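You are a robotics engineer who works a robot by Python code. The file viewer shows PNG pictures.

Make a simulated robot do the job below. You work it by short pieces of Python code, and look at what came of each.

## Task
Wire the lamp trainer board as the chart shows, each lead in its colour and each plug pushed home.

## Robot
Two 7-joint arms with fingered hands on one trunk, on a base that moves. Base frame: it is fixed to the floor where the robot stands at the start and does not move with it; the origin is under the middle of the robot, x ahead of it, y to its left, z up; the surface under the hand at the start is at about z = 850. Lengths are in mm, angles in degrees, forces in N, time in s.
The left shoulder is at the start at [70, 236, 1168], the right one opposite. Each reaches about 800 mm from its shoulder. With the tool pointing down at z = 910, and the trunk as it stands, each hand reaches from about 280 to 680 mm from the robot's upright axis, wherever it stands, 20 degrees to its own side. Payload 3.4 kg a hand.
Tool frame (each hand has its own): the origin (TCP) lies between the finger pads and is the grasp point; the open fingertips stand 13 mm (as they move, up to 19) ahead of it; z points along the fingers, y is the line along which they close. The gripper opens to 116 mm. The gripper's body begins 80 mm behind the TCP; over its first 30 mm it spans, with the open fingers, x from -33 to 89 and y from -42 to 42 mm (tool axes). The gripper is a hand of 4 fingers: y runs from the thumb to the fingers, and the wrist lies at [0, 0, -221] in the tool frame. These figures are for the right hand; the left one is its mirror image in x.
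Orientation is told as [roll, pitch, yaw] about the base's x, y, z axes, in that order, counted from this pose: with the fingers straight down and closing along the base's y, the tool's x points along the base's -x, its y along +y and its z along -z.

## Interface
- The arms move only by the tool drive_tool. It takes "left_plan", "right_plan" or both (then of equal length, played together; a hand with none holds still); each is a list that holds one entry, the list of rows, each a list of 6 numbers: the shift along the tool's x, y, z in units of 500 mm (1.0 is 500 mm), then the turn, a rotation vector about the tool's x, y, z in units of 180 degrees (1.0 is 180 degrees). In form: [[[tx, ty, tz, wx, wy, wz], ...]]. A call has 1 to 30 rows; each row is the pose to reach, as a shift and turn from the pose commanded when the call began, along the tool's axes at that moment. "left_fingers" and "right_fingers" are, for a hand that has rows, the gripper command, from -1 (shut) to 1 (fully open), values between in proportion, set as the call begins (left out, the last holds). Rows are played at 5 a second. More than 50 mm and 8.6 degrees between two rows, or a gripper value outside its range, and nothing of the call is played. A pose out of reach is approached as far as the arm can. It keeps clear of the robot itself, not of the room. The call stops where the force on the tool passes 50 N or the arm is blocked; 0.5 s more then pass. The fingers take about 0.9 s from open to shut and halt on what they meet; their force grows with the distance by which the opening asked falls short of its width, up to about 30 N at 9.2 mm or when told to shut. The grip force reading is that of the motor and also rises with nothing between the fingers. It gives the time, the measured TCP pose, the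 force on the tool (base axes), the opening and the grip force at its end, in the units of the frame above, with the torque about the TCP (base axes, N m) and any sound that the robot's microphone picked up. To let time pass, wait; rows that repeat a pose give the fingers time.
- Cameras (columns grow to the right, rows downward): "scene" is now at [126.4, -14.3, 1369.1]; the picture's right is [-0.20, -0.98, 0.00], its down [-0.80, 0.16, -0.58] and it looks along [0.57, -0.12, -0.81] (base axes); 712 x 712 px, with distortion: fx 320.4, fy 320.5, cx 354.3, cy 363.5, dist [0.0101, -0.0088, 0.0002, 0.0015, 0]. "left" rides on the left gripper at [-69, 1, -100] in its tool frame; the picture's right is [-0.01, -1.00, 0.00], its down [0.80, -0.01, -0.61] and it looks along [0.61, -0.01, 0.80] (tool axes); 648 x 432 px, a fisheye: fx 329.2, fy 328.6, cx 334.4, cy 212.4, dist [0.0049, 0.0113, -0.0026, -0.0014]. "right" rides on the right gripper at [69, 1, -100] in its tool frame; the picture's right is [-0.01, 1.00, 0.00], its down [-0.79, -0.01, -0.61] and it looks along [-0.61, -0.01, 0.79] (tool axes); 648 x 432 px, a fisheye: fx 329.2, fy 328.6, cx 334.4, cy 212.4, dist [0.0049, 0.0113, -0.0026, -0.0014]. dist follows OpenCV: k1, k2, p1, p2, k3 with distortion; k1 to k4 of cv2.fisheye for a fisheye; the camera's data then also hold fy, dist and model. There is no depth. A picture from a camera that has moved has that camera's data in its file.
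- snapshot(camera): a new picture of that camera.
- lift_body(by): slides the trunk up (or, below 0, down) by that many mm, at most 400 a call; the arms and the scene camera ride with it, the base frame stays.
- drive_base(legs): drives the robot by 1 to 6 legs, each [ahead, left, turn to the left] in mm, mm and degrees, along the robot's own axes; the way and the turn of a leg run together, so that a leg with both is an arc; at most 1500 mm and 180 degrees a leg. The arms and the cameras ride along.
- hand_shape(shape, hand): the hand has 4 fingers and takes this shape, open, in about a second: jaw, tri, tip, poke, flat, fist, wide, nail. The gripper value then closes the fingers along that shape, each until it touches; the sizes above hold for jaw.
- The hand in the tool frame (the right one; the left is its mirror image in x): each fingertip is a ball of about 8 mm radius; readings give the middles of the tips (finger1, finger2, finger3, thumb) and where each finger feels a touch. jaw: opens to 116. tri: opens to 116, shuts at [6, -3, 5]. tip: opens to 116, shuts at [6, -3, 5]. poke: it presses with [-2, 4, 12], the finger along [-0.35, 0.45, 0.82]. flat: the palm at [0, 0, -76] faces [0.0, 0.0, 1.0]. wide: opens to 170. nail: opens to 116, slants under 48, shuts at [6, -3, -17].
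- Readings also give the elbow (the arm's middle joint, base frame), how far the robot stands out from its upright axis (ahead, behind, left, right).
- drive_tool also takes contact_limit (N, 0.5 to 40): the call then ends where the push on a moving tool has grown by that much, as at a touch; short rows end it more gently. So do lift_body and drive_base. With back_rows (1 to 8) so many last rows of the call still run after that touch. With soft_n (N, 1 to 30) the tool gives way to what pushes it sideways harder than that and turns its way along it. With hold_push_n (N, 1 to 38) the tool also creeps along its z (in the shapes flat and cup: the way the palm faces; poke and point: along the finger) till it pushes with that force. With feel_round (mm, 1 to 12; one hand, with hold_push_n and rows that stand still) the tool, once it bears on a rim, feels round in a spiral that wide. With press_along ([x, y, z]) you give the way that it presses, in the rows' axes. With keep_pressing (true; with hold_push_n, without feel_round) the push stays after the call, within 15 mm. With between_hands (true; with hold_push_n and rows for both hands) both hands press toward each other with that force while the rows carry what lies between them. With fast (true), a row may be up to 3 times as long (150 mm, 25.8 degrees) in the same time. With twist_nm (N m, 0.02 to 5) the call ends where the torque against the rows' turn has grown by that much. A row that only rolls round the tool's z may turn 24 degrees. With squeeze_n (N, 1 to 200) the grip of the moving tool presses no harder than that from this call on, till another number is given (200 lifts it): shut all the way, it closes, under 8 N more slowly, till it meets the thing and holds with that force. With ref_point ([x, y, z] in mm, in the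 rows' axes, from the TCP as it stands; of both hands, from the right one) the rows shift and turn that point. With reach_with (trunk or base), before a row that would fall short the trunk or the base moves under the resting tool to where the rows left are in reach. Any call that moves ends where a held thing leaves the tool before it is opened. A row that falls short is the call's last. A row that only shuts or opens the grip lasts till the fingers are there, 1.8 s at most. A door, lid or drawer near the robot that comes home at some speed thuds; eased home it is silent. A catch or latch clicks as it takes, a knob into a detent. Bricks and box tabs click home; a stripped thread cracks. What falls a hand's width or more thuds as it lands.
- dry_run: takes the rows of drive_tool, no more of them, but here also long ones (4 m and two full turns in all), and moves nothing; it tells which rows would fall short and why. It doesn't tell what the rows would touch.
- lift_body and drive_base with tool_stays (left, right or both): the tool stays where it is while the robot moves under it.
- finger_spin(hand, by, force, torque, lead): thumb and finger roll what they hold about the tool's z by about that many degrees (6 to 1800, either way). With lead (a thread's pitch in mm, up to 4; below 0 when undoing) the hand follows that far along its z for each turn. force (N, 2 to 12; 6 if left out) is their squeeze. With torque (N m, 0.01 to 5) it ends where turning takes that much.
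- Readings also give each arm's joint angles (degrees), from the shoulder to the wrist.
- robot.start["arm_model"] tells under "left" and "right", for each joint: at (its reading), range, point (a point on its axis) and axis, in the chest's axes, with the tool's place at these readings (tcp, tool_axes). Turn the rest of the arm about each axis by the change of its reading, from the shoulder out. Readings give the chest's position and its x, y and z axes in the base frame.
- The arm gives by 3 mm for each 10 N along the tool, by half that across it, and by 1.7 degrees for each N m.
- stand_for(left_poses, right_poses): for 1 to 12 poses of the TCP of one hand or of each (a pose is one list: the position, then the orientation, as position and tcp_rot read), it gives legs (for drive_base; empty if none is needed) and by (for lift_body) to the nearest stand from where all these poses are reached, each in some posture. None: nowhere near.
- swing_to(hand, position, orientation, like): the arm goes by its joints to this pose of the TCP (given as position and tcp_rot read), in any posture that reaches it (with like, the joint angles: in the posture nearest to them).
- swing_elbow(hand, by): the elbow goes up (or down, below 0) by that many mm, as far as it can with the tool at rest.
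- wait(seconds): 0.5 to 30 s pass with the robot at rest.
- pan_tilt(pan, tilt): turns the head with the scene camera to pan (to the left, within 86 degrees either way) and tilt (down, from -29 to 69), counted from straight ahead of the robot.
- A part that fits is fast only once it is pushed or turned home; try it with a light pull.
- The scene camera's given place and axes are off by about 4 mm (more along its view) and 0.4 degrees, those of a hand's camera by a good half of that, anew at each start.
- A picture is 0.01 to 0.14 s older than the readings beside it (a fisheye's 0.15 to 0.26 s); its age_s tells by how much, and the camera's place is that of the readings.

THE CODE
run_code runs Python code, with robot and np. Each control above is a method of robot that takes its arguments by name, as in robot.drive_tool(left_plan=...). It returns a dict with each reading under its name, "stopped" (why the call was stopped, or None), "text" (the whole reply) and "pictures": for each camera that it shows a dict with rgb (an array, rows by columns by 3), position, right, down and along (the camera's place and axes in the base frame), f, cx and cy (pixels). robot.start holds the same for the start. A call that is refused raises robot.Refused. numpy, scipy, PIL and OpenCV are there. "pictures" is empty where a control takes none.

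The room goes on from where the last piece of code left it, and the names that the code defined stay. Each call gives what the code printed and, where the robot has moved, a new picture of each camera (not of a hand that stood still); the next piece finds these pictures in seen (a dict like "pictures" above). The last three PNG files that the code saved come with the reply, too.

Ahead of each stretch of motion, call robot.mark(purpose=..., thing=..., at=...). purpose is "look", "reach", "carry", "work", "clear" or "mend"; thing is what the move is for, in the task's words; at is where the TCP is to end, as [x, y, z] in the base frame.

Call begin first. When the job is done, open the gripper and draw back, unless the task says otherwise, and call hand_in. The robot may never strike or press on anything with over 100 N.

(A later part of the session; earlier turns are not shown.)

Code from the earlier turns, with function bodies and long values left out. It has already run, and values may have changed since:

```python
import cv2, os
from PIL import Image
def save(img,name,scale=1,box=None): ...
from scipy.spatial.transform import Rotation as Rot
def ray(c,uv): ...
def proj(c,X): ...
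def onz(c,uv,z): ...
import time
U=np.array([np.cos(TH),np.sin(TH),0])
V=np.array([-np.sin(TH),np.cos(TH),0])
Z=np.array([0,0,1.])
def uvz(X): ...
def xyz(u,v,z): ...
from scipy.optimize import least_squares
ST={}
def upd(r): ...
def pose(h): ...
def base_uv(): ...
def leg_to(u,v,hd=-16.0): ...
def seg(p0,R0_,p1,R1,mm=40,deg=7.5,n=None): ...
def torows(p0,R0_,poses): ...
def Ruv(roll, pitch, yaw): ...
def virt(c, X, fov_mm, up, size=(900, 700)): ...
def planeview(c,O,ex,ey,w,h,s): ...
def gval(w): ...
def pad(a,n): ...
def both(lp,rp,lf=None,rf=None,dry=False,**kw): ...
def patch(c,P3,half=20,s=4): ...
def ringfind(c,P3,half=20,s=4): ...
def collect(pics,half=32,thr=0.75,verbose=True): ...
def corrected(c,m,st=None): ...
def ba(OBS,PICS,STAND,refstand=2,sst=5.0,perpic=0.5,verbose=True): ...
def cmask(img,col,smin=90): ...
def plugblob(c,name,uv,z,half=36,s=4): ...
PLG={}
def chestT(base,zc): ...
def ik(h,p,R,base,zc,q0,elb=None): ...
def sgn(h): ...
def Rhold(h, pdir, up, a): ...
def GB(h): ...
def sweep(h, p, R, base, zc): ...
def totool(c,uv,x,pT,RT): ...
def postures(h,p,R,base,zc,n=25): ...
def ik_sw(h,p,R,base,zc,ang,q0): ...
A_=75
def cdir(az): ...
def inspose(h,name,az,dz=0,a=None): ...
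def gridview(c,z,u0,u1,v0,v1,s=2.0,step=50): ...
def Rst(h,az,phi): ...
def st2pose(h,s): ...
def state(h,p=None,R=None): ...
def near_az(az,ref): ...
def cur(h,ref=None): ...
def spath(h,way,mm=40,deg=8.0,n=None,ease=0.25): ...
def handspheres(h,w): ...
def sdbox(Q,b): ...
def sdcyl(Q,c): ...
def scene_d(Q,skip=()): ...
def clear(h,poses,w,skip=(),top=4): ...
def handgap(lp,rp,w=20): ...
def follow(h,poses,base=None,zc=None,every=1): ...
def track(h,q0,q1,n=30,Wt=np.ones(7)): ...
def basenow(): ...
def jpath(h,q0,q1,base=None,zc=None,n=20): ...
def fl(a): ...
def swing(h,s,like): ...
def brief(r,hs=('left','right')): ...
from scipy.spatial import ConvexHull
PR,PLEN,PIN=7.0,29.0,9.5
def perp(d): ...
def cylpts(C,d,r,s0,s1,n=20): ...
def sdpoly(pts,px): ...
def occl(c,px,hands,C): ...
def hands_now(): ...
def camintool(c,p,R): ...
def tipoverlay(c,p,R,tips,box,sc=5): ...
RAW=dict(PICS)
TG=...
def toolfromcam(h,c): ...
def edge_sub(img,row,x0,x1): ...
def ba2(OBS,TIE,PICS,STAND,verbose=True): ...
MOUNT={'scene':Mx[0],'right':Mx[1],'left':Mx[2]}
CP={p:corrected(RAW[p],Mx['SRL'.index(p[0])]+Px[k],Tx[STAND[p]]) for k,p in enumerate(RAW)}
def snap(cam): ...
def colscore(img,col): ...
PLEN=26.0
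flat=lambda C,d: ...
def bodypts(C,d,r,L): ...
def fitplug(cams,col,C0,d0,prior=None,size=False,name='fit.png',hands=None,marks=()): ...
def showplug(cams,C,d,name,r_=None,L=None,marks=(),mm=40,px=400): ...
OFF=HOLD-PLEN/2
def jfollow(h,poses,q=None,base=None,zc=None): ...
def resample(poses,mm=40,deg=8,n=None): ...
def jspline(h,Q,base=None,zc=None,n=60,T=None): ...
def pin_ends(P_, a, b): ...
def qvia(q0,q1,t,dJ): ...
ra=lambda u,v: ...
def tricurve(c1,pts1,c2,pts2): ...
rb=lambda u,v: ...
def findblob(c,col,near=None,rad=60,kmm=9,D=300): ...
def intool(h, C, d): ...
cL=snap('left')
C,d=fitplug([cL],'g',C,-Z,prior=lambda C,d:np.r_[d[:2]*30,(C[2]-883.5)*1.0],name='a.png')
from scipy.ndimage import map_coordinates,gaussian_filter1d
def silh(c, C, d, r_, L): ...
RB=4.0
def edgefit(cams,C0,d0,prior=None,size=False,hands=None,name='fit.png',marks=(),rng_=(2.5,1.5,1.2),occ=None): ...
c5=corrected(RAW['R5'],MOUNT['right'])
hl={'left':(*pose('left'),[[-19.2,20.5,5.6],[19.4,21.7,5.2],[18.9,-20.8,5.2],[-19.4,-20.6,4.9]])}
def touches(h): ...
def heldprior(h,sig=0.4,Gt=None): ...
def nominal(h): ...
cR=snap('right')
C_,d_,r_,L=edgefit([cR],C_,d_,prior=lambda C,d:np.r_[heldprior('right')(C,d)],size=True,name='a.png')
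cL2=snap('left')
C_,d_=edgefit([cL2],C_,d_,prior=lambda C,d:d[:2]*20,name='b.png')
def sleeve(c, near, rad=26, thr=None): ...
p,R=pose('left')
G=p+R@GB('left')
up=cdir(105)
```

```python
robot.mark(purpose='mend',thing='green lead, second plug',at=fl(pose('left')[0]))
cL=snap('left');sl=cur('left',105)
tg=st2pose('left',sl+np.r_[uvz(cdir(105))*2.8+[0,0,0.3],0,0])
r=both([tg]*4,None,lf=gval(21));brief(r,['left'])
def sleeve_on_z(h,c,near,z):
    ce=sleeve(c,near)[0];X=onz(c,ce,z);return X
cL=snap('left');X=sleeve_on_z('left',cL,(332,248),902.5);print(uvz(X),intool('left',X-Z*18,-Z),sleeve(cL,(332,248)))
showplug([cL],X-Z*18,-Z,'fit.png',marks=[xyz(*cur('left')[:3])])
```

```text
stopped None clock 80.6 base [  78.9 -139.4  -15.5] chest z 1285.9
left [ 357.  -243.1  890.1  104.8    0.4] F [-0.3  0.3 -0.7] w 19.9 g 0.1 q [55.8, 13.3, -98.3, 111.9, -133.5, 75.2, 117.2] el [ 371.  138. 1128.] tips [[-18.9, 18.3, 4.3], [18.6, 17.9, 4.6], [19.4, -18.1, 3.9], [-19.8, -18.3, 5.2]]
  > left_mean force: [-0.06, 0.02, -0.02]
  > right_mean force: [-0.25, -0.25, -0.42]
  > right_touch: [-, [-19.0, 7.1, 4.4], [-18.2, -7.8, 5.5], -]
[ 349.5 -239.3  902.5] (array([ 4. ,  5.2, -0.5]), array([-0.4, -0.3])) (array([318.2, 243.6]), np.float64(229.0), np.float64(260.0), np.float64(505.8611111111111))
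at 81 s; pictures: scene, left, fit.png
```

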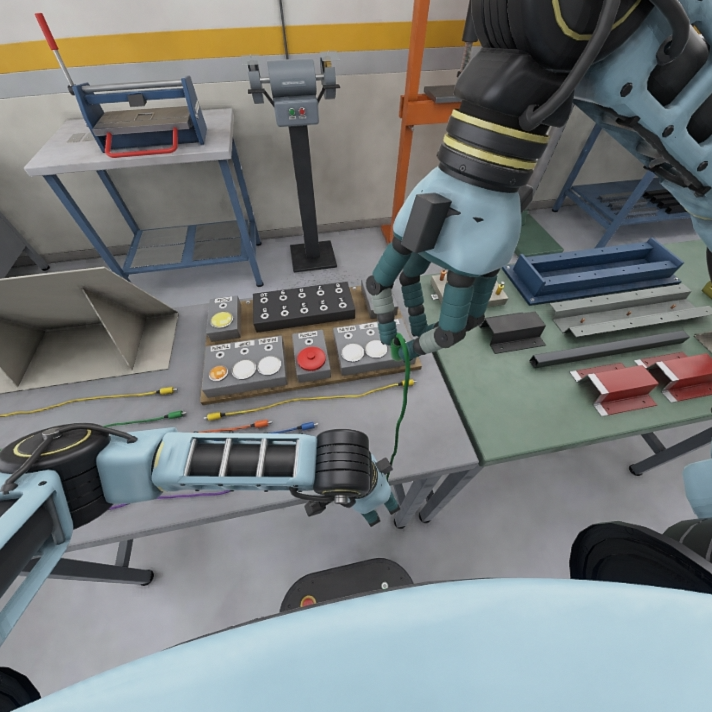

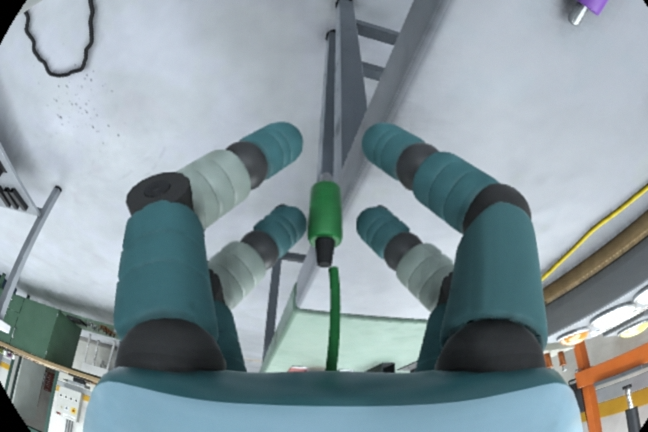

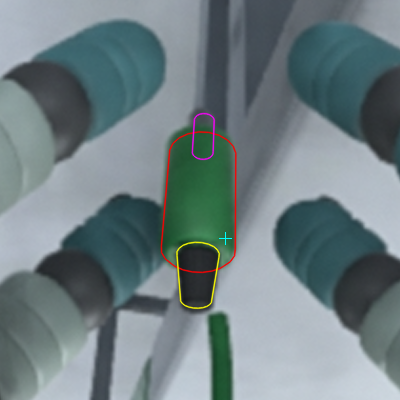

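```python
for k in range(6):
    r=upd(robot.wait(seconds=0.5));cL=snap('left');X=sleeve_on_z('left',cL,(330,246),902.5);print(r['clock'],uvz(X),intool('left',X-Z*18,-Z)[0],sleeve(cL,(330,246)))
```

```text
82.1 [ 354.9 -244.6  902.5] [-2.2  2.4  0.6] (array([326. , 249.5]), np.float64(236.5), np.float64(262.8333333333333), np.float64(431.4166666666667))
82.8 [ 355.8 -245.3  902.5] [-3.3  1.7  0.6] (array([327.7, 250.9]), np.float64(238.66666666666666), np.float64(262.6666666666667), np.float64(392.1111111111111))
83.3 [ 355.8 -245.4  902.5] [-3.3  1.7  0.6] (array([327.7, 250.8]), np.float64(238.5), np.float64(262.5), np.float64(392.3333333333333))
83.8 [ 355.8 -245.4  902.5] [-3.3  1.7  0.6] (array([327.7, 250.9]), np.float64(238.5), np.float64(262.6666666666667), np.float64(399.27777777777777))
84.3 [ 355.8 -245.4  902.5] [-3.3  1.7  0.6] (array([327.7, 250.9]), np.float64(238.66666666666666), np.float64(262.5), np.float64(390.3888888888889))
84.8 [ 355.8 -245.4  902.5] [-3.3  1.7  0.6] (array([327.6, 250.9]), np.float64(238.33333333333334), np.float64(262.6666666666667), np.float64(401.5555555555556))
at 85 s; pictures: scene
```

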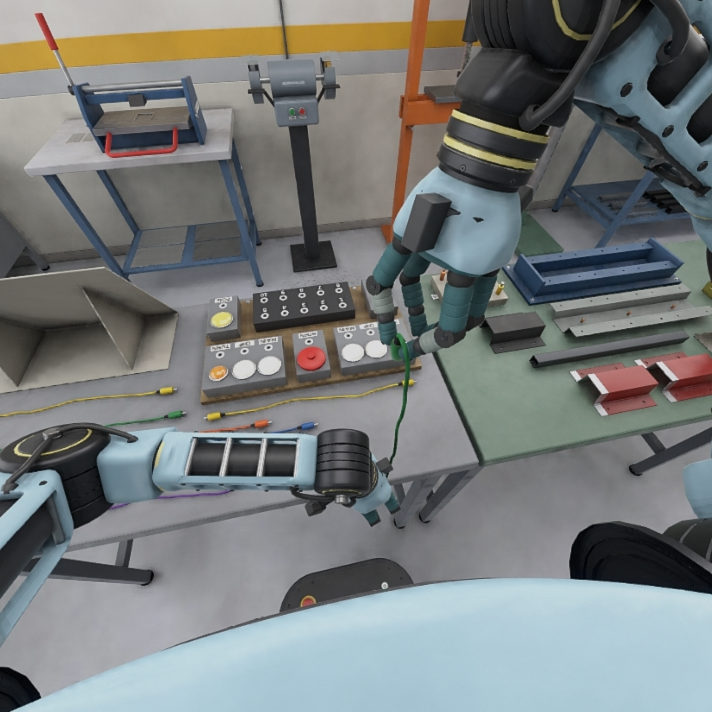

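```python
sl=cur('left',105);G=uvz(X-Z*(18-OFF))
r=both([st2pose('left',np.r_[G,sl[3:]])]*2,None)
cL=snap('left');X=sleeve_on_z('left',cL,(330,246),902.5);e=intool('left',X-Z*18,-Z)[0];print(r['clock'],uvz(X),e,sleeve(cL,(330,246)));cLpre=cL
if abs(e[0])<1.3:
    r=both([pose('left')]*2,None,lf=-1,squeeze_n=5);brief(r,['left'])
```

```text
85.3 [ 353.2 -245.6  902.5] [-0.6  1.2 -0.5] (array([328.9, 249.8]), np.float64(238.0), np.float64(261.8333333333333), np.float64(402.4166666666667))
stopped None clock 86.9 base [  78.9 -139.4  -15.5] chest z 1285.9
left [ 357.1 -246.   890.7  104.9    0.2] F [-0.2 -0.3 -0.6] w 1.4 g 5.3 q [55.8, 12.7, -98.4, 111.6, -133.9, 75.4, 117.5] el [ 372.  129. 1128.] tips [[-19.3, 6.9, 4.0], [18.8, 12.2, 5.5], [19.7, -12.1, 3.8], [-18.7, -4.4, 4.2]]
  > left_mean force: [0.03, 0.0, -0.11]
  > left_touch: [-, [17.3, 6.2, 3.8], [16.3, -7.0, 3.1], -]
  > right_mean force: [-0.01, -0.02, -0.36]
  > right_touch: [-, [-18.7, 7.6, 5.0], [-18.3, -6.2, 5.2], -]
at 87 s; pictures: scene, left
```

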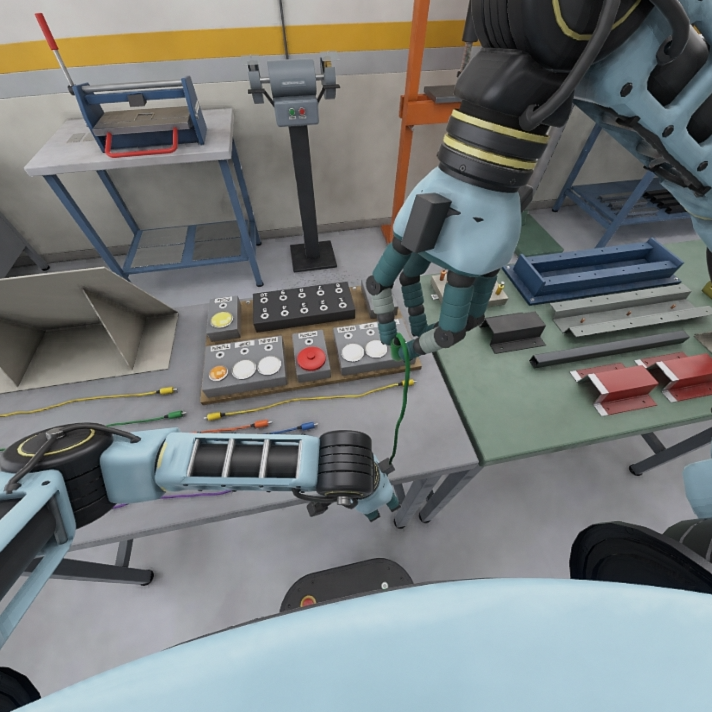

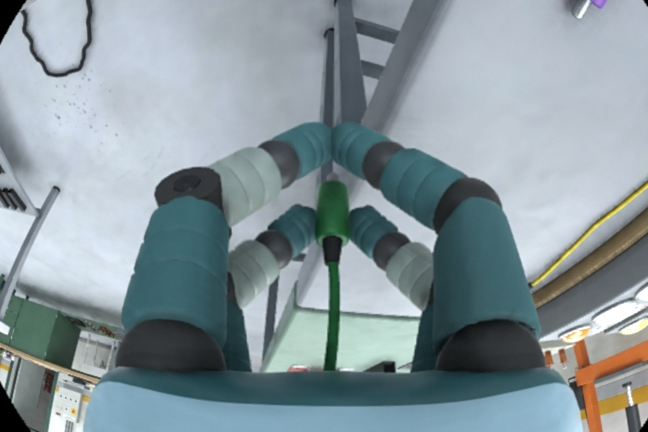

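```python
cL=snap('left');cR=snap('right');print(sleeve(cL,(331,249)),sleeve(cR,(334,248)))
a=cv2.resize(cL['rgb'][165:275,290:375],None,fx=8,fy=8,interpolation=cv2.INTER_CUBIC);b=cv2.resize(cR['rgb'][165:275,290:375],None,fx=8,fy=8,interpolation=cv2.INTER_CUBIC)
Image.fromarray(np.hstack([a,b])).save('a.png')
```

```text
(array([331.4, 248.4]), np.float64(235.83333333333334), np.float64(260.6666666666667), np.float64(426.25)) (array([334.1, 246.9]), np.float64(234.5), np.float64(259.5), np.float64(434.47222222222223))
at 87 s; pictures: a.png
```

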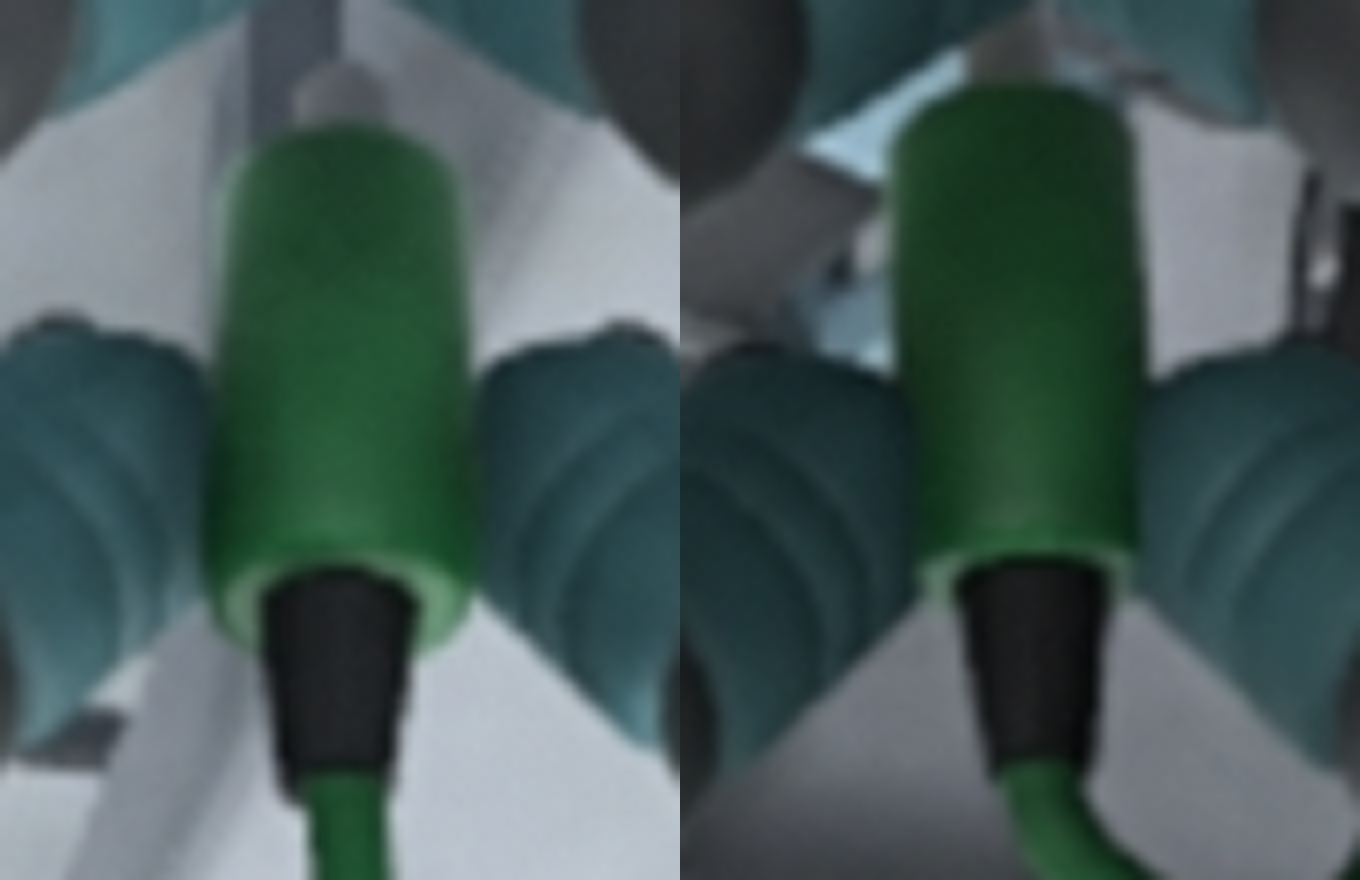

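```python
for k in range(2):
    r=upd(robot.wait(seconds=0.5));print(touches('left'),ST['left_fingertips'],touches('right'))
```

```text
[None, array([16.8,  6.1,  3.7]), array([16.7, -7.5,  4.6]), None] [[-19.3, 6.9, 4.0], [18.8, 12.2, 5.5], [19.7, -12.1, 3.8], [-18.7, -4.4, 4.2]] [None, array([-19. ,   6.3,   4.7]), array([-18.9,  -7.1,   5.4]), None]
[None, array([17.1,  6.3,  3.4]), array([17.5, -5.8,  4.2]), None] [[-19.3, 6.9, 4.0], [18.8, 12.2, 5.5], [19.7, -12.1, 3.8], [-18.7, -4.4, 4.2]] [None, array([-19.2,   6.7,   4.7]), array([-18.6,  -7.7,   5.1]), None]
at 88 s; pictures: scene
```

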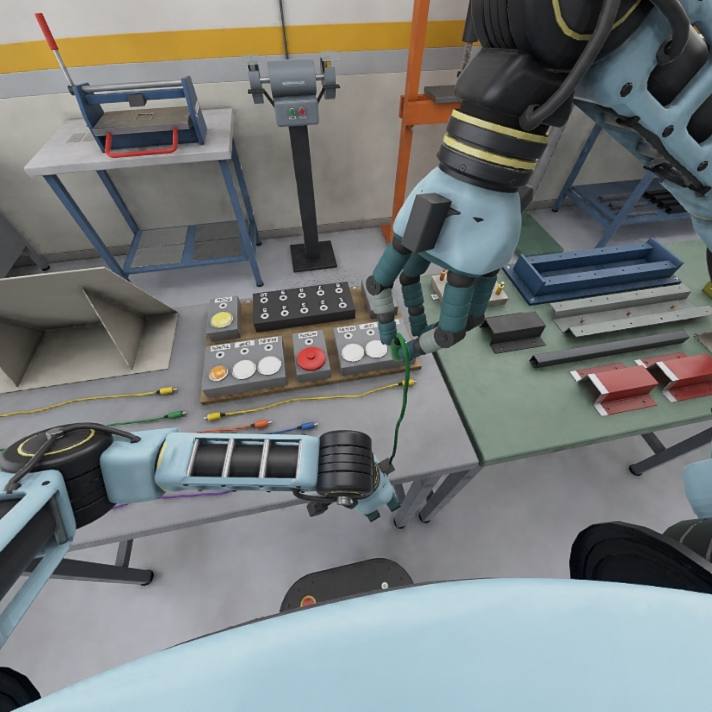

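```python
DIM={'left':dict(r=6.75,L=26.,rb=3.95,re=2.85,Ls=10.),'right':dict(r=6.75,L=26.,rb=3.95,re=2.85,Ls=10.),'scene':dict(r=6.75,L=26.,rb=3.95,re=2.85,Ls=10.)}
def camname(c):
    if c['model']!='fisheye': return 'scene'
    return min(('left','right'),key=lambda h:np.linalg.norm(c['position']-(pose(h)[0]+pose(h)[1]@TG[h][0])))
def outline(c,C,d,D,mode):
    v=c['position']-C;v=v-d*(v@d);Dv=np.linalg.norm(v);v/=Dv;w=np.cross(d,v);X=[];N=[];L=D['L'];r_=D['r']
    def side(s,r):
        k=r/Dv
        for sg in(1,-1):
            n=v*k+sg*w*np.sqrt(1-k*k);X.append(C+d*s+n*r);N.append(n)
    for s in np.linspace(-L/2+1.5,L/2-2.5,10): side(s,r_)
    for t in np.linspace(-45,45,7):
        n=v*np.cos(np.radians(t))+w*np.sin(np.radians(t))
        if mode<=0: X.append(C+d*(L/2-0.3)+n*(r_-0.3));N.append(n*.7+d*.7)
    if mode<0:
        for t in(-35,-12,12,35):
            n=v*np.cos(np.radians(t))+w*np.sin(np.radians(t));X.append(C-d*L/2+n*D['rb']);N.append(n*.7+d*.7)
        for t in(-20,0,20):
            n=v*np.cos(np.radians(t))+w*np.sin(np.radians(t));X.append(C-d*(L/2+D['Ls'])+n*2.25);N.append(n*.7+d*.7)
    for f in (0.15,0.3,0.45,0.6,0.75,0.9): side(-L/2-f*D['Ls'],D['rb']+(D['re']-D['rb'])*f)
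    return np.array(X),np.array(N)
def efit(cams,C0,d0,prior=None,free=(),hands=None,name='fit.png',marks=(),rng_=(3,2,1.3,1.3),cn=None):
    hands=hands_now() if hands is None else hands;C0=np.array(C0,float);d0=np.array(d0,float);d0/=np.linalg.norm(d0);a,b=perp(d0)
    cn=cn or [camname(c) for c in cams]
    def un(x):
        d=d0+a*x[3]/30+b*x[4]/30;return C0+x[:3],d/np.linalg.norm(d)
    def dims(x,n):
        D=dict(DIM[n])
        for i,k in enumerate(free): D[k]+=x[5+i]
        return D
    x=np.zeros(5+len(free));ts=np.arange(-5,5.01,0.1)
    for rg in rng_:
        C,d=un(x);data=[]
        for c,n in zip(cams,cn):
            fr=(c['position']-C)@d;mode=-1 if fr<-25 else (0 if fr<13 else 1)
            X,N=outline(c,C,d,dims(x,n),mode);q=proj(c,X);nn=proj(c,X+N*0.3)-q;nn/=np.linalg.norm(nn,axis=1)[:,None]
            H,W=c['rgb'].shape[:2];ok=~occl(c,q,hands,C-d*6)&(q[:,0]>3)&(q[:,0]<W-3)&(q[:,1]>3)&(q[:,1]<H-3);img=c['rgb'].astype(np.float32)
            pts=q[:,None]+nn[:,None]*ts[None,:,None]
            pr=np.stack([map_coordinates(img[...,k],[pts[...,1],pts[...,0]],order=1,mode='nearest') for k in range(3)],-1)
            gr=gaussian_filter1d(pr,5,axis=1,order=1)*10;lum=gr.mean(2,keepdims=True);gm=np.sqrt((0.8*lum[...,0])**2+((gr-lum)**2).sum(2))
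            gm=np.where(np.abs(ts)<=rg,gm,0);j=gm.argmax(1);pk=gm.max(1);ok&=(np.abs(ts[j])<rg-0.05)&(pk>2.5)
            data.append((c,n,mode,q+nn*ts[j][:,None],nn,np.minimum(pk/12,1)*ok/0.3))
        def res(x):
            C,d=un(x);out=[((proj(c,outline(c,C,d,dims(x,n),mode)[0])-tq)*nn).sum(1)*wgt for c,n,mode,tq,nn,wgt in data]
            out.append(0.03*x)
            if prior: out.append(prior(C,d))
            return np.concatenate(out)
        f=least_squares(res,x,loss='soft_l1',f_scale=1.0,max_nfev=30);x=f.x
    C,d=un(x);efit.info=([int((w[5]>0).sum()) for w in data],round(float(f.cost),1));efit.dims={k:round(float(v),2) for k,v in dims(x,cn[0]).items()}
    if name: showplug(cams,C,d,name,marks=marks)
    return C,d
def fromsleeve(h,c,off=0.,near=None):
    p,R=pose(h);C,d=nominal(h);a=np.radians(A_);up=R@np.array([np.sin(a)*sgn(h),0,-np.cos(a)])
    q=proj(c,C-d*18)[0] if near is None else near;ce=sleeve(c,q)[0];dr=ray(c,ce);t=(off-(c['position']-C)@up)/(dr@up)
    return c['position']+t*dr+d*18,d
C0,d0=fromsleeve('left',cL,4.2)
C,d=efit([cL],C0,d0,prior=heldprior('left',0.1,np.array([19-4.2,0,4])),free=('r','rb','re','Ls'),name='a.png');print(intool('left',C,d),efit.info,efit.dims)
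C0,d0=fromsleeve('right',cR,0)
C_,d_=efit([cR],C0,Rot.from_rotvec(pose('right')[1][:,1]*np.radians(8)).apply(d0),prior=heldprior('right',0.1),free=('r','rb','re','Ls'),name='b.png');print(intool('right',C_,d_),efit.info,efit.dims)
C_,d_=efit([c5],xyz(479.9,59.5,857),V+0.02*U,prior=flat,free=('r','L','rb','re','Ls'),name='c.png',hands={},cn=['right']);print(uvz(C_),efit.info,efit.dims)
```

```text
(array([ 4. ,  2.4, -2.9]), array([ 3.3, -0.6])) ([40], 14.4) {'r': 6.54, 'L': 26.0, 'rb': 4.03, 're': 2.69, 'Ls': 10.28}
(array([ 0.3, -0.4,  2.3]), array([13.1, -2.2])) ([33], 6.6) {'r': 6.7, 'L': 26.0, 'rb': 4.02, 're': 2.62, 'Ls': 10.14}
[479.9  59.8 857. ] ([44], 13.4) {'r': 6.71, 'L': 25.55, 'rb': 4.41, 're': 2.68, 'Ls': 11.28}
at 88 s; pictures: a.png, b.png, c.png
```

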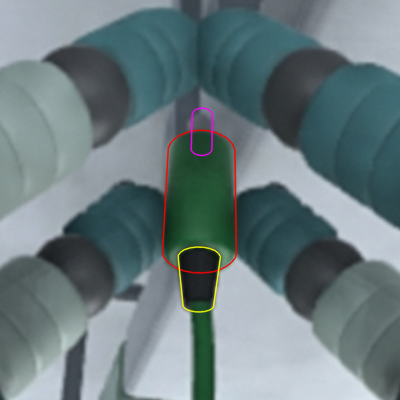

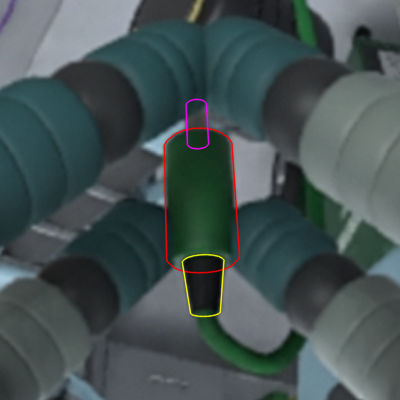

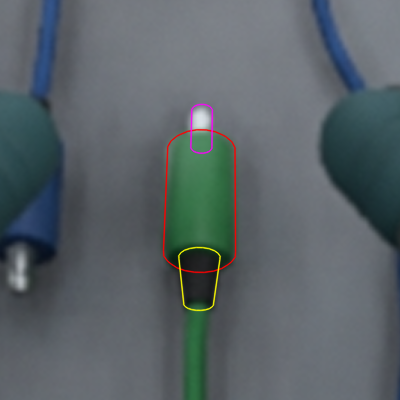

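```python
cL=snap('left');C0,d0=fromsleeve('left',cL,4.2)
C,d=efit([cL],C0,d0,prior=heldprior('left',0.1,np.array([19-4.2,0,4])),free=('r','rb','re','Ls'),name=None);e,_=intool('left',C,d);print(e,efit.info,efit.dims)
for k in DIM: DIM[k].update(r=6.68,rb=4.03,re=2.68,Ls=10.3)
DIM['left'].update(efit.dims)
sl=cur('left',105);G=uvz(C-d*OFF)
r=both([st2pose('left',np.r_[G,sl[3:]])]*4,None,lf=gval(19),squeeze_n=5)
def hangfit(h,c,off=0.,near=None,name='fit.png'):
    C0,d0=fromsleeve(h,c,off,near);C,d=efit([c],C0,-Z,prior=lambda C,d:d[:2]*12,name=name);return C,d
cL=snap('left');C,d=hangfit('left',cL);print(r['clock'],uvz(C),intool('left',C,d),efit.info,sleeve(cL,(331,248)))
```

```text
[ 4.  -0.3 -3.7] ([39], 12.9) {'r': 6.45, 'L': 26.0, 'rb': 3.98, 're': 2.58, 'Ls': 10.08}
88.9 [ 353.5 -241.3  889.6] (array([ 0.3,  0.2, -1.5]), array([-0.7,  2.6])) ([45], 27.8) (array([332.2, 246.9]), np.float64(235.16666666666666), np.float64(257.8333333333333), np.float64(359.8611111111111))
at 89 s; pictures: scene, left, fit.png
```

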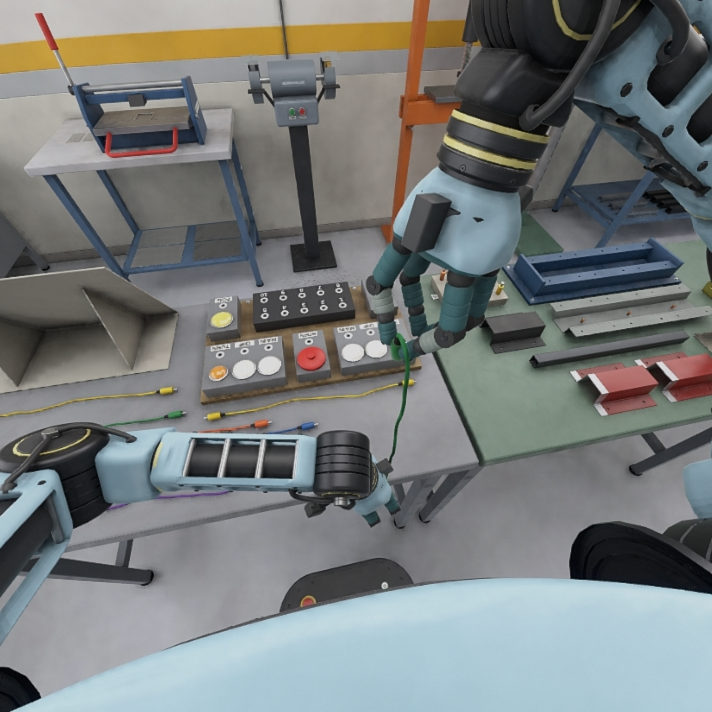

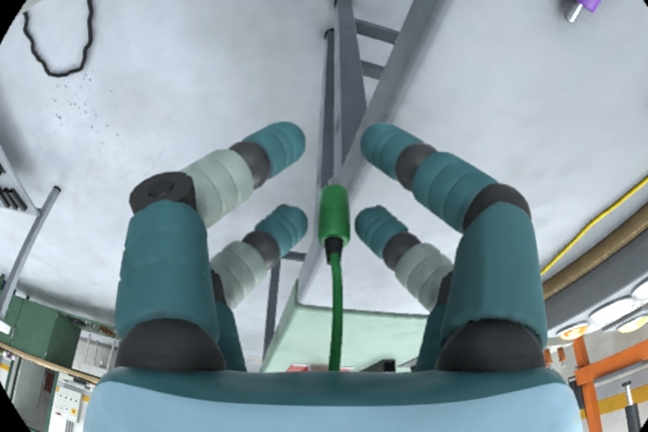

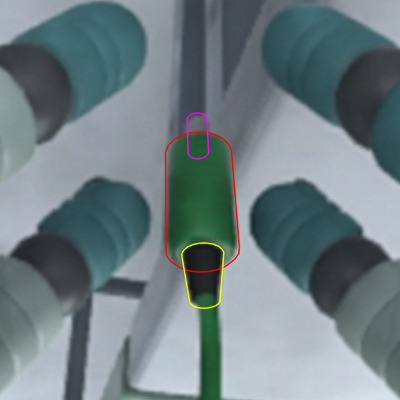

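```python
r=upd(robot.wait(seconds=1.0));cL=snap('left');C,d=hangfit('left',cL);e=intool('left',C,d)[0];print(r['clock'],uvz(C),intool('left',C,d),efit.info,sleeve(cL,(331,248)))
if abs(e[0])<2.2:
    r=both([pose('left')]*2,None,lf=-1,squeeze_n=5);brief(r,['left'])
```

```text
91.3 [ 352.4 -237.1  890. ] (array([ 4.6,  0.4, -2. ]), array([0.1, 0.8])) ([46], 32.9) (array([330.8, 242.5]), np.float64(231.0), np.float64(253.66666666666666), np.float64(378.8333333333333))
at 91 s; pictures: scene, fit.png
```

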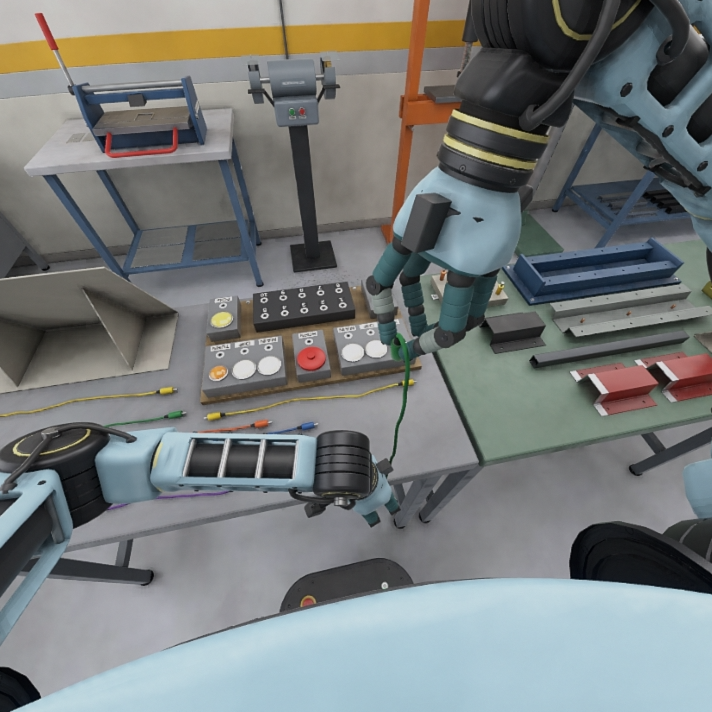

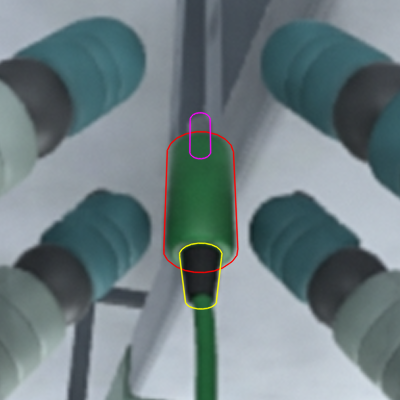

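```python
def sample(h,n=10,dt=0.12,near=None,z=None):
    out=[]
    for k in range(n):
        s=robot.snapshot(camera=h);c=corrected(s['pictures'][h],MOUNT[h]);sl_=sleeve(c,near if near is not None else (331,246))
        out.append((s['taken'],sl_[0][0],sl_[1],sl_[2]-sl_[1]));time.sleep(dt)
    return out
for o in sample('left'): print(o)
```

```text
('', np.float64(330.8306199239997), np.float64(231.0), np.float64(22.666666666666657))
('', np.float64(330.80943654400625), np.float64(231.0), np.float64(22.666666666666657))
('', np.float64(330.8203370786517), np.float64(231.16666666666666), np.float64(22.333333333333343))
('', np.float64(330.8154027042916), np.float64(231.0), np.float64(22.666666666666657))
('', np.float64(330.791593652648), np.float64(231.0), np.float64(22.666666666666657))
('', np.float64(330.8057860936149), np.float64(231.0), np.float64(22.666666666666657))
('', np.float64(330.8126988237035), np.float64(231.0), np.float64(22.666666666666657))
('', np.float64(330.8016419942147), np.float64(231.0), np.float64(22.666666666666657))
('', np.float64(330.8367672955975), np.float64(231.0), np.float64(22.5))
('', np.float64(330.83281096593913), np.float64(231.0), np.float64(22.5))
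at 91 s; pictures: none, as the robot has not moved
```

```python
for k in range(4):
    r=upd(robot.wait(seconds=0.5));cL=snap('left');C,d=hangfit('left',cL,name=None);print(r['clock'],uvz(C),intool('left',C,d),efit.info,sleeve(cL,(331,248)))
```

```text
91.8 [ 352.2 -236.4  890.5] (array([ 5.3,  0.4, -2.5]), array([-0.7,  0.8])) ([46], 30.6) (array([330.8, 242.6]), np.float64(231.0), np.float64(253.66666666666666), np.float64(380.8611111111111))
92.3 [ 352.3 -236.9  890.2] (array([ 4.9,  0.4, -2.2]), array([-0.2,  0.9])) ([46], 32.8) (array([330.9, 242.7]), np.float64(231.33333333333334), np.float64(253.5), np.float64(364.6111111111111))
92.8 [ 352.3 -236.9  890.1] (array([ 4.8,  0.4, -2.1]), array([-0. ,  0.8])) ([46], 30.7) (array([330.8, 242.6]), np.float64(231.16666666666666), np.float64(253.66666666666666), np.float64(370.47222222222223))
93.3 [ 352.2 -236.7  890.3] (array([ 5.1,  0.5, -2.3]), array([-0.2,  0.9])) ([46], 32.3) (array([330.8, 242.7]), np.float64(231.33333333333334), np.float64(253.66666666666666), np.float64(373.5))
at 93 s; pictures: scene
```

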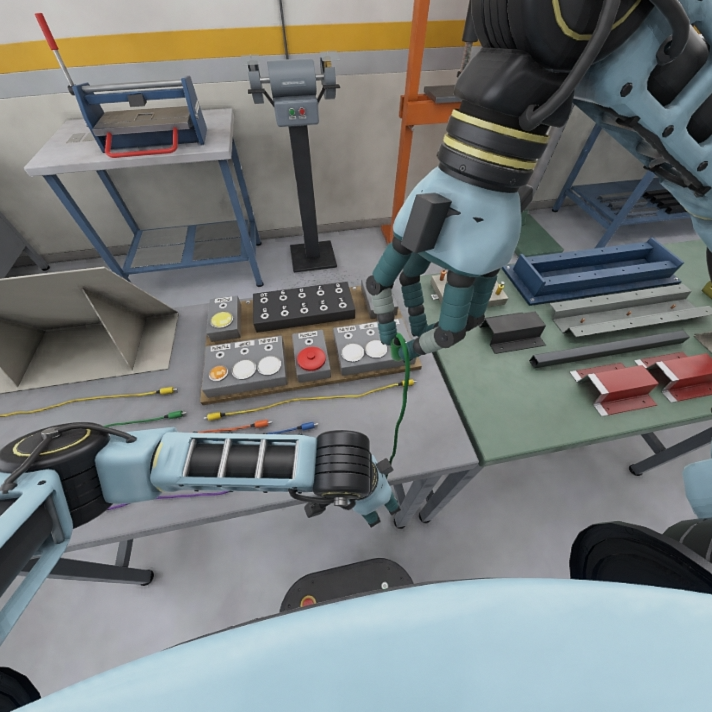

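```python
def outline(c,C,d,D,mode):
    v=c['position']-C;v=v-d*(v@d);Dv=np.linalg.norm(v);v/=Dv;w=np.cross(d,v);X=[];N=[];L=D['L'];r_=D['r']
    def side(s,r):
        k=r/Dv
        for sg in(1,-1):
            n=v*k+sg*w*np.sqrt(1-k*k);X.append(C+d*s+n*r);N.append(n)
    for s in np.linspace(-L/2+1.5,L/2-2.5,10): side(s,r_)
    for t in np.linspace(-45,45,7):
        n=v*np.cos(np.radians(t))+w*np.sin(np.radians(t))
        if mode<=0: X.append(C+d*(L/2-0.3)+n*(r_-0.3));N.append(n*.7+d*.7)
    if mode<0:
        for t in(-40,-24,-8,8,24,40):
            n=v*np.cos(np.radians(t))+w*np.sin(np.radians(t));X.append(C-d*L/2+n*D['rb']);N.append(n*.7+d*.7)
    for f in (0.15,0.3,0.45,0.6,0.75): side(-L/2-f*D['Ls'],D['rb']+(D['re']-D['rb'])*f)
    return np.array(X),np.array(N)
C,d=hangfit('left',cL);print(uvz(C),intool('left',C,d),efit.info)
C,d=efit([cL],C,d,prior=lambda C,d:np.r_[d[:2]*12,(C[2]-887.4)*10],free=('r','rb','re'),name='a.png');print(uvz(C),intool('left',C,d),efit.info,efit.dims)
save(cL['rgb'],'b.png',8,(290,165,375,275))
```

```text
[ 352.1 -236.1  890.9] (array([ 5.7,  0.5, -2.9]), array([-0.5,  0.8])) ([43], 30.8)
[ 353.1 -240.2  887.4] (array([1.2, 0.5, 0.6]), array([1.8, 1. ])) ([43], 22.1) {'r': 6.78, 'L': 26.0, 'rb': 3.91, 're': 2.68, 'Ls': 10.08}
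at 93 s; pictures: fit.png, a.png, b.png
```

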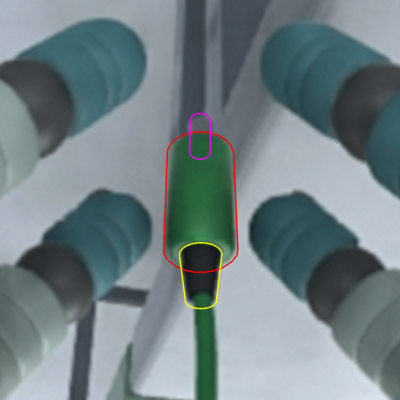

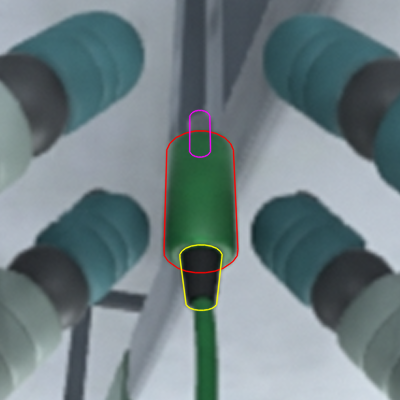

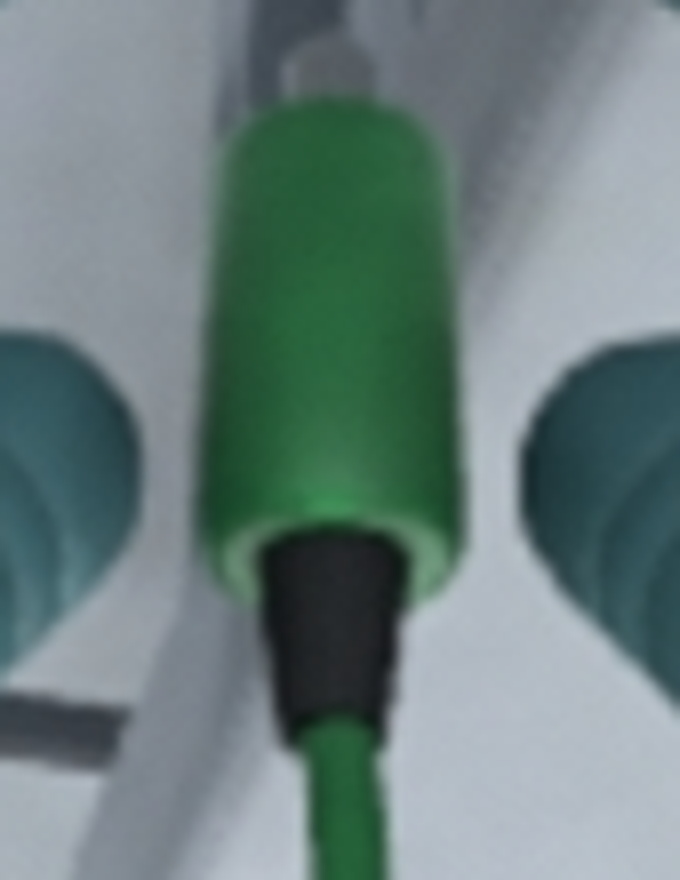

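```python
for k in DIM: DIM[k].update(r=6.75,rb=3.95,re=2.68,Ls=10.1)
r=both([pose('left')]*2,None,lf=-1,squeeze_n=5);brief(r,['left'])
```

```text
stopped None clock 94.9 base [  78.9 -139.4  -15.5] chest z 1285.9
left [ 354.5 -242.2  893.9  104.9    0.2] F [-0.3  0.   1.1] w 4.0 g 5.1 q [56.0, 13.4, -98.2, 112.9, -133.7, 75.9, 117.8] el [ 373.  133. 1130.] tips [[-19.3, 5.1, 3.5], [19.9, 12.5, 3.3], [19.8, -12.8, 3.6], [-19.1, -6.5, 3.5]]
  > left_mean force: [-0.1, -0.26, 0.0]
  > left_touch: [-, [18.4, 6.8, 3.6], [17.9, -7.7, 3.2], -]
  > right_mean force: [-0.14, 0.08, -0.29]
  > right_touch: [-, [-18.4, 7.3, 4.3], [-18.8, -6.7, 4.6], -]
at 95 s; pictures: scene, left
```

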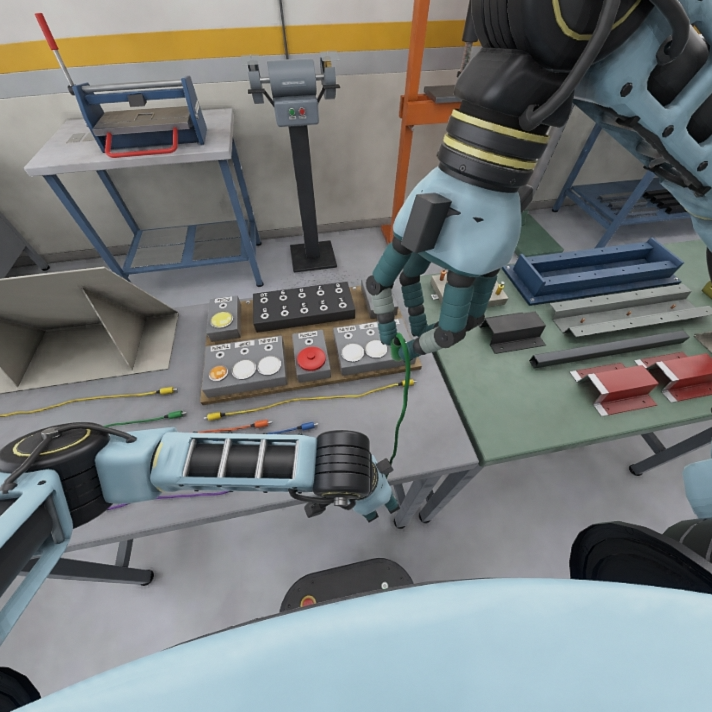

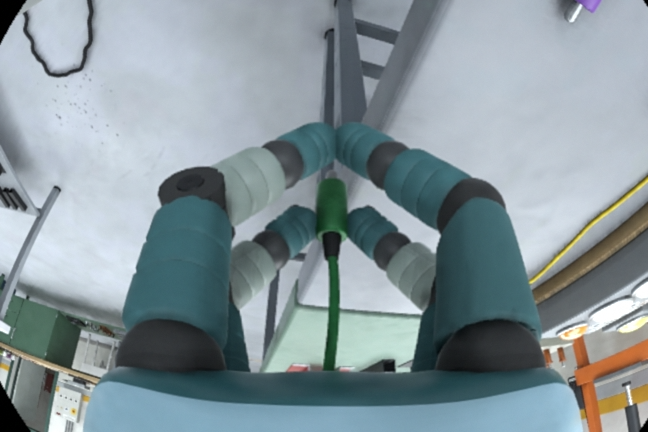

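```python
cL=snap('left');cR=snap('right');sl=cur('left',105);sr=cur('right',-60);b0=base_uv();B1=(290,-150);dB=np.array([B1[0]-b0[0],B1[1]-b0[1],0,0,0])
hr=np.array([850,-372,1035,-90,-12.]);hl=np.array([770,-125,1045,115,0.])
wr=[sr,[450,-300,1215,-68,-2],[560,-350,1110,-82,-8],hr-dB];wl=[sl,[385,-215,955,106,0],[480,-150,1020,111,0],hl-dB]
rp=spath('right',wr,mm=26);lp=spath('left',wl,n=len(rp));print(len(rp),clear('left',lp,14),clear('right',rp,14),handgap(lp,rp))
print([int(np.linalg.norm(a[0]-b[0])) for a,b in zip(lp,rp)])
t=both(lp,rp,dry=True);print(t.split('\n')[0])
if t.startswith('every row'):
    robot.mark(purpose='carry',thing='green lead',at=fl(st2pose('right',hr)[0]))
    r=both(lp,rp,lf=-1,squeeze_n=22);brief(r)
```

```text
15 [(45.7, 'table', 'Atip', 0), (85.0, 'p_R', 'Afin', 0), (133.4, 'bA_R', 'Atip', 6), (134.9, 'hornb', 'Btip', 14)] [(102.1, 'lamp-352', 'Atip', 14), (109.2, 'hlL', 'Atip', 14), (122.6, 'lamp-297', 'Atip', 14), (143.7, 'plate', 'Atip', 14)] (94, 'wrist', 'Btip', 0)
[344, 324, 306, 292, 280, 272, 266, 264, 264, 267, 271, 277, 285, 293, 297]
every row is in reach
stopped None clock 98.5 base [  78.9 -139.4  -15.5] chest z 1288.5
left [ 560.6 -115.7 1042.8  114.6   -0.3] F [ 0.1  0.1 -0.3] w 4.6 g 22.6 q [72.5, 33.3, -75.5, 103.8, -103.4, 82.5, 92.1] el [ 382.  226. 1223.] tips [[-18.6, 4.2, 3.8], [18.9, 12.0, 3.8], [19.3, -10.2, 4.6], [-18.3, -5.1, 3.1]]
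right [ 638.4 -364.7 1034.3  -89.9  -11.9] F [0.5 0.5 0. ] w 0.0 g 22.1 q [70.4, 49.9, -70.1, 72.9, -78.1, 81.4, 19.2] el [ 341. -566. 1234.] tips [[18.9, 5.5, 5.1], [-19.5, 12.2, 4.5], [-19.1, -10.5, 5.9], [19.5, -3.6, 3.8]]
  > left_touch: [-, [18.5, 7.0, 4.2], [17.7, -7.1, 4.5], -]
  > right_touch: [-, [-19.6, 6.7, 5.1], [-19.4, -6.9, 4.7], -]
at 99 s; pictures: scene, right, left
```

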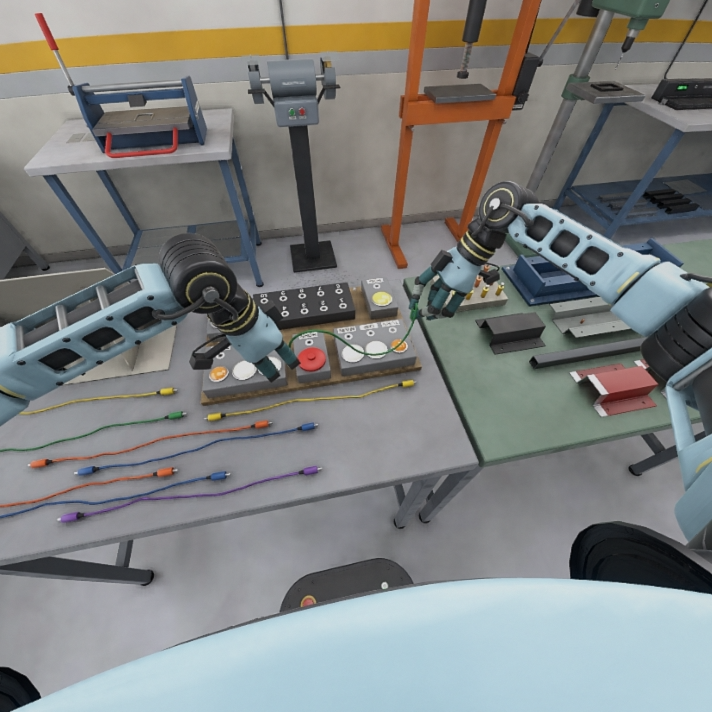

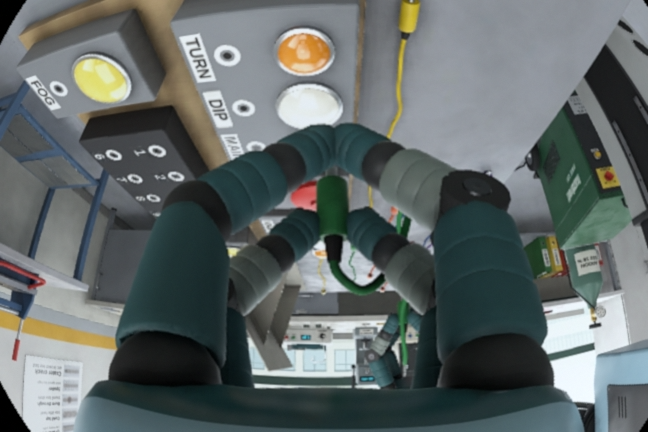

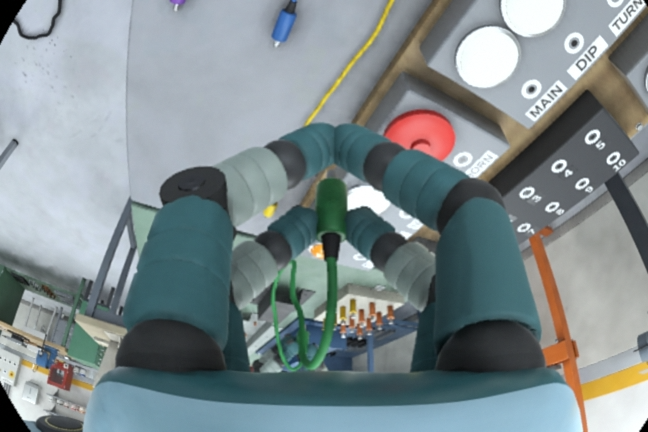

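```python
r=upd(robot.drive_base(legs=[leg_to(*B1)]));brief(r)
def upvec(h):
    p,R=pose(h);a=np.radians(A_);return R@np.array([np.sin(a)*sgn(h),0,-np.cos(a)])
def heldfit(h,c,off=None,pitch0=(-8,0,8,16),name='fit.png',others=()):
    if off is None:
        t=touches(h);off=0.
        if t and t[1] is not None and t[2] is not None: off=float((np.mean([t[1][0],t[2][0]])*sgn(h)+19)*2.0)
    best=None;p,R=pose(h)
    for pt in pitch0:
        C0,d0=fromsleeve(h,c,off);up=upvec(h);d1=d0*np.cos(np.radians(pt))+up*np.sin(np.radians(pt));C0=C0-d0*OFF+d1*OFF
        Gt=np.array([(-19.+off)*sgn(h),0,4.6])
        C,d=efit([c]+list(others),C0,d1,prior=heldprior(h,0.3,Gt),name=None);sc=efit.info[1]-1.5*sum(efit.info[0])
        if best is None or sc<best[0]: best=(sc,C,d,efit.info)
    _,C,d,inf=best
    if name: showplug([c]+list(others),C,d,name)
    HELD[h]=(R.T@(C-p),R.T@d);e,a=intool(h,C,d);print(h,'held: off %.1f'%off,e,a,inf)
    return C,d
HELD={}
cR=snap('right');cL=snap('left');cS=snap('scene')
C,d=heldfit('right',cR);showplug([cR,cS,cL],C,d,'a.png')
C,d=heldfit('left',cL);showplug([cL,cS,cR],C,d,'b.png')
_=collect({'R':cR,'L':cL,'S':cS},half=22,thr=0.8)
```

```text
stopped stopped in leg 1: the robot was blocked (the scanner: something stands in the base's way); the commanded pose is now the measured one clock 104.6 base [ 265.  -147.8  -16.2] chest z 1288.3
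left [ 744.  -129.2 1042.5  114.1   -0.3] F [-0.3 -0.5 -0.1] w 4.6 g 21.6 q [72.6, 33.3, -75.5, 103.8, -103.5, 82.5, 92.1] el [ 569.  211. 1221.] tips [[-18.6, 4.2, 3.8], [18.9, 12.0, 3.8], [19.3, -10.2, 4.6], [-18.3, -5.1, 3.1]]
right [ 821.6 -379.  1035.1  -90.5  -11.9] F [-0.3  0.4 -1.1] w 0.0 g 22.0 q [70.4, 49.9, -70.1, 73.0, -78.1, 81.3, 19.2] el [ 523. -575. 1233.] tips [[18.9, 5.5, 5.1], [-19.5, 12.2, 4.5], [-19.1, -10.5, 5.9], [19.5, -3.6, 3.8]]
  > left_touch: [-, [19.1, 7.4, 4.0], [17.5, -7.8, 4.5], -]
  > right_touch: [-, [-19.2, 7.7, 5.2], [-19.7, -7.7, 5.0], -]
  > stops so far: 1
  > stopped in leg 1: the robot was blocked (the scanner: something stands in the base's way); the commanded pose is now the measured one
right held: off -0.9 [-0.3 -0.2  2.6] [13.5 -1.7] ([31], 15.2)
left held: off 1.4 [ 1.   0.5 -0.1] [ 3.5 -0.3] ([28], 13.3)
R [('8', 0.85, [2.8, -1.1]), ('LMAIN', 0.87, [2.7, -1.4]), ('LDIP', 0.93, [2.7, -1.0]), ('LTURN', 0.93, [2.6, -0.8]), ('LFOG', 0.93, [2.8, -0.5])]
L [('3', 0.96, [1.3, 1.6]), ('8', 0.94, [1.6, 1.7]), ('4', 0.97, [1.5, 1.7]), ('9', 0.98, [1.6, 1.7]), ('5', 0.97, [1.5, 1.7]), ('10', 0.98, [1.8, 1.8]), ('HORN', 0.97, [1.4, 1.7])]
S [('1', 0.97, [0.2, -0.1]), ('6', 0.91, [0.5, -0.3]), ('2', 0.97, [0.2, -0.1]), ('7', 0.96, [0.1, -0.0]), ('3', 0.97, [0.2, -0.1]), ('8', 0.97, [0.2, -0.1]), ('4', 0.97, [0.1, -0.1]), ('5', 0.95, [-0.2, 0.1]), ('RTURN', 0.92, [0.2, -0.1]), ('RDIP', 0.92, [0.1, -0.1]), ('RMAIN', 0.94, [-0.0, -0.1]), ('HORN', 0.91, [0.2, -0.0]), ('LMAIN', 0.89, [-0.1, 0.2]), ('LDIP', 0.93, [-0.1, 0.0]), ('LTURN', 0.94, [-0.1, 0.1]), ('LFOG', 0.94, [0.1, 0.2])]
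at 105 s; pictures: scene, right, left, a.png, fit.png, b.png
```

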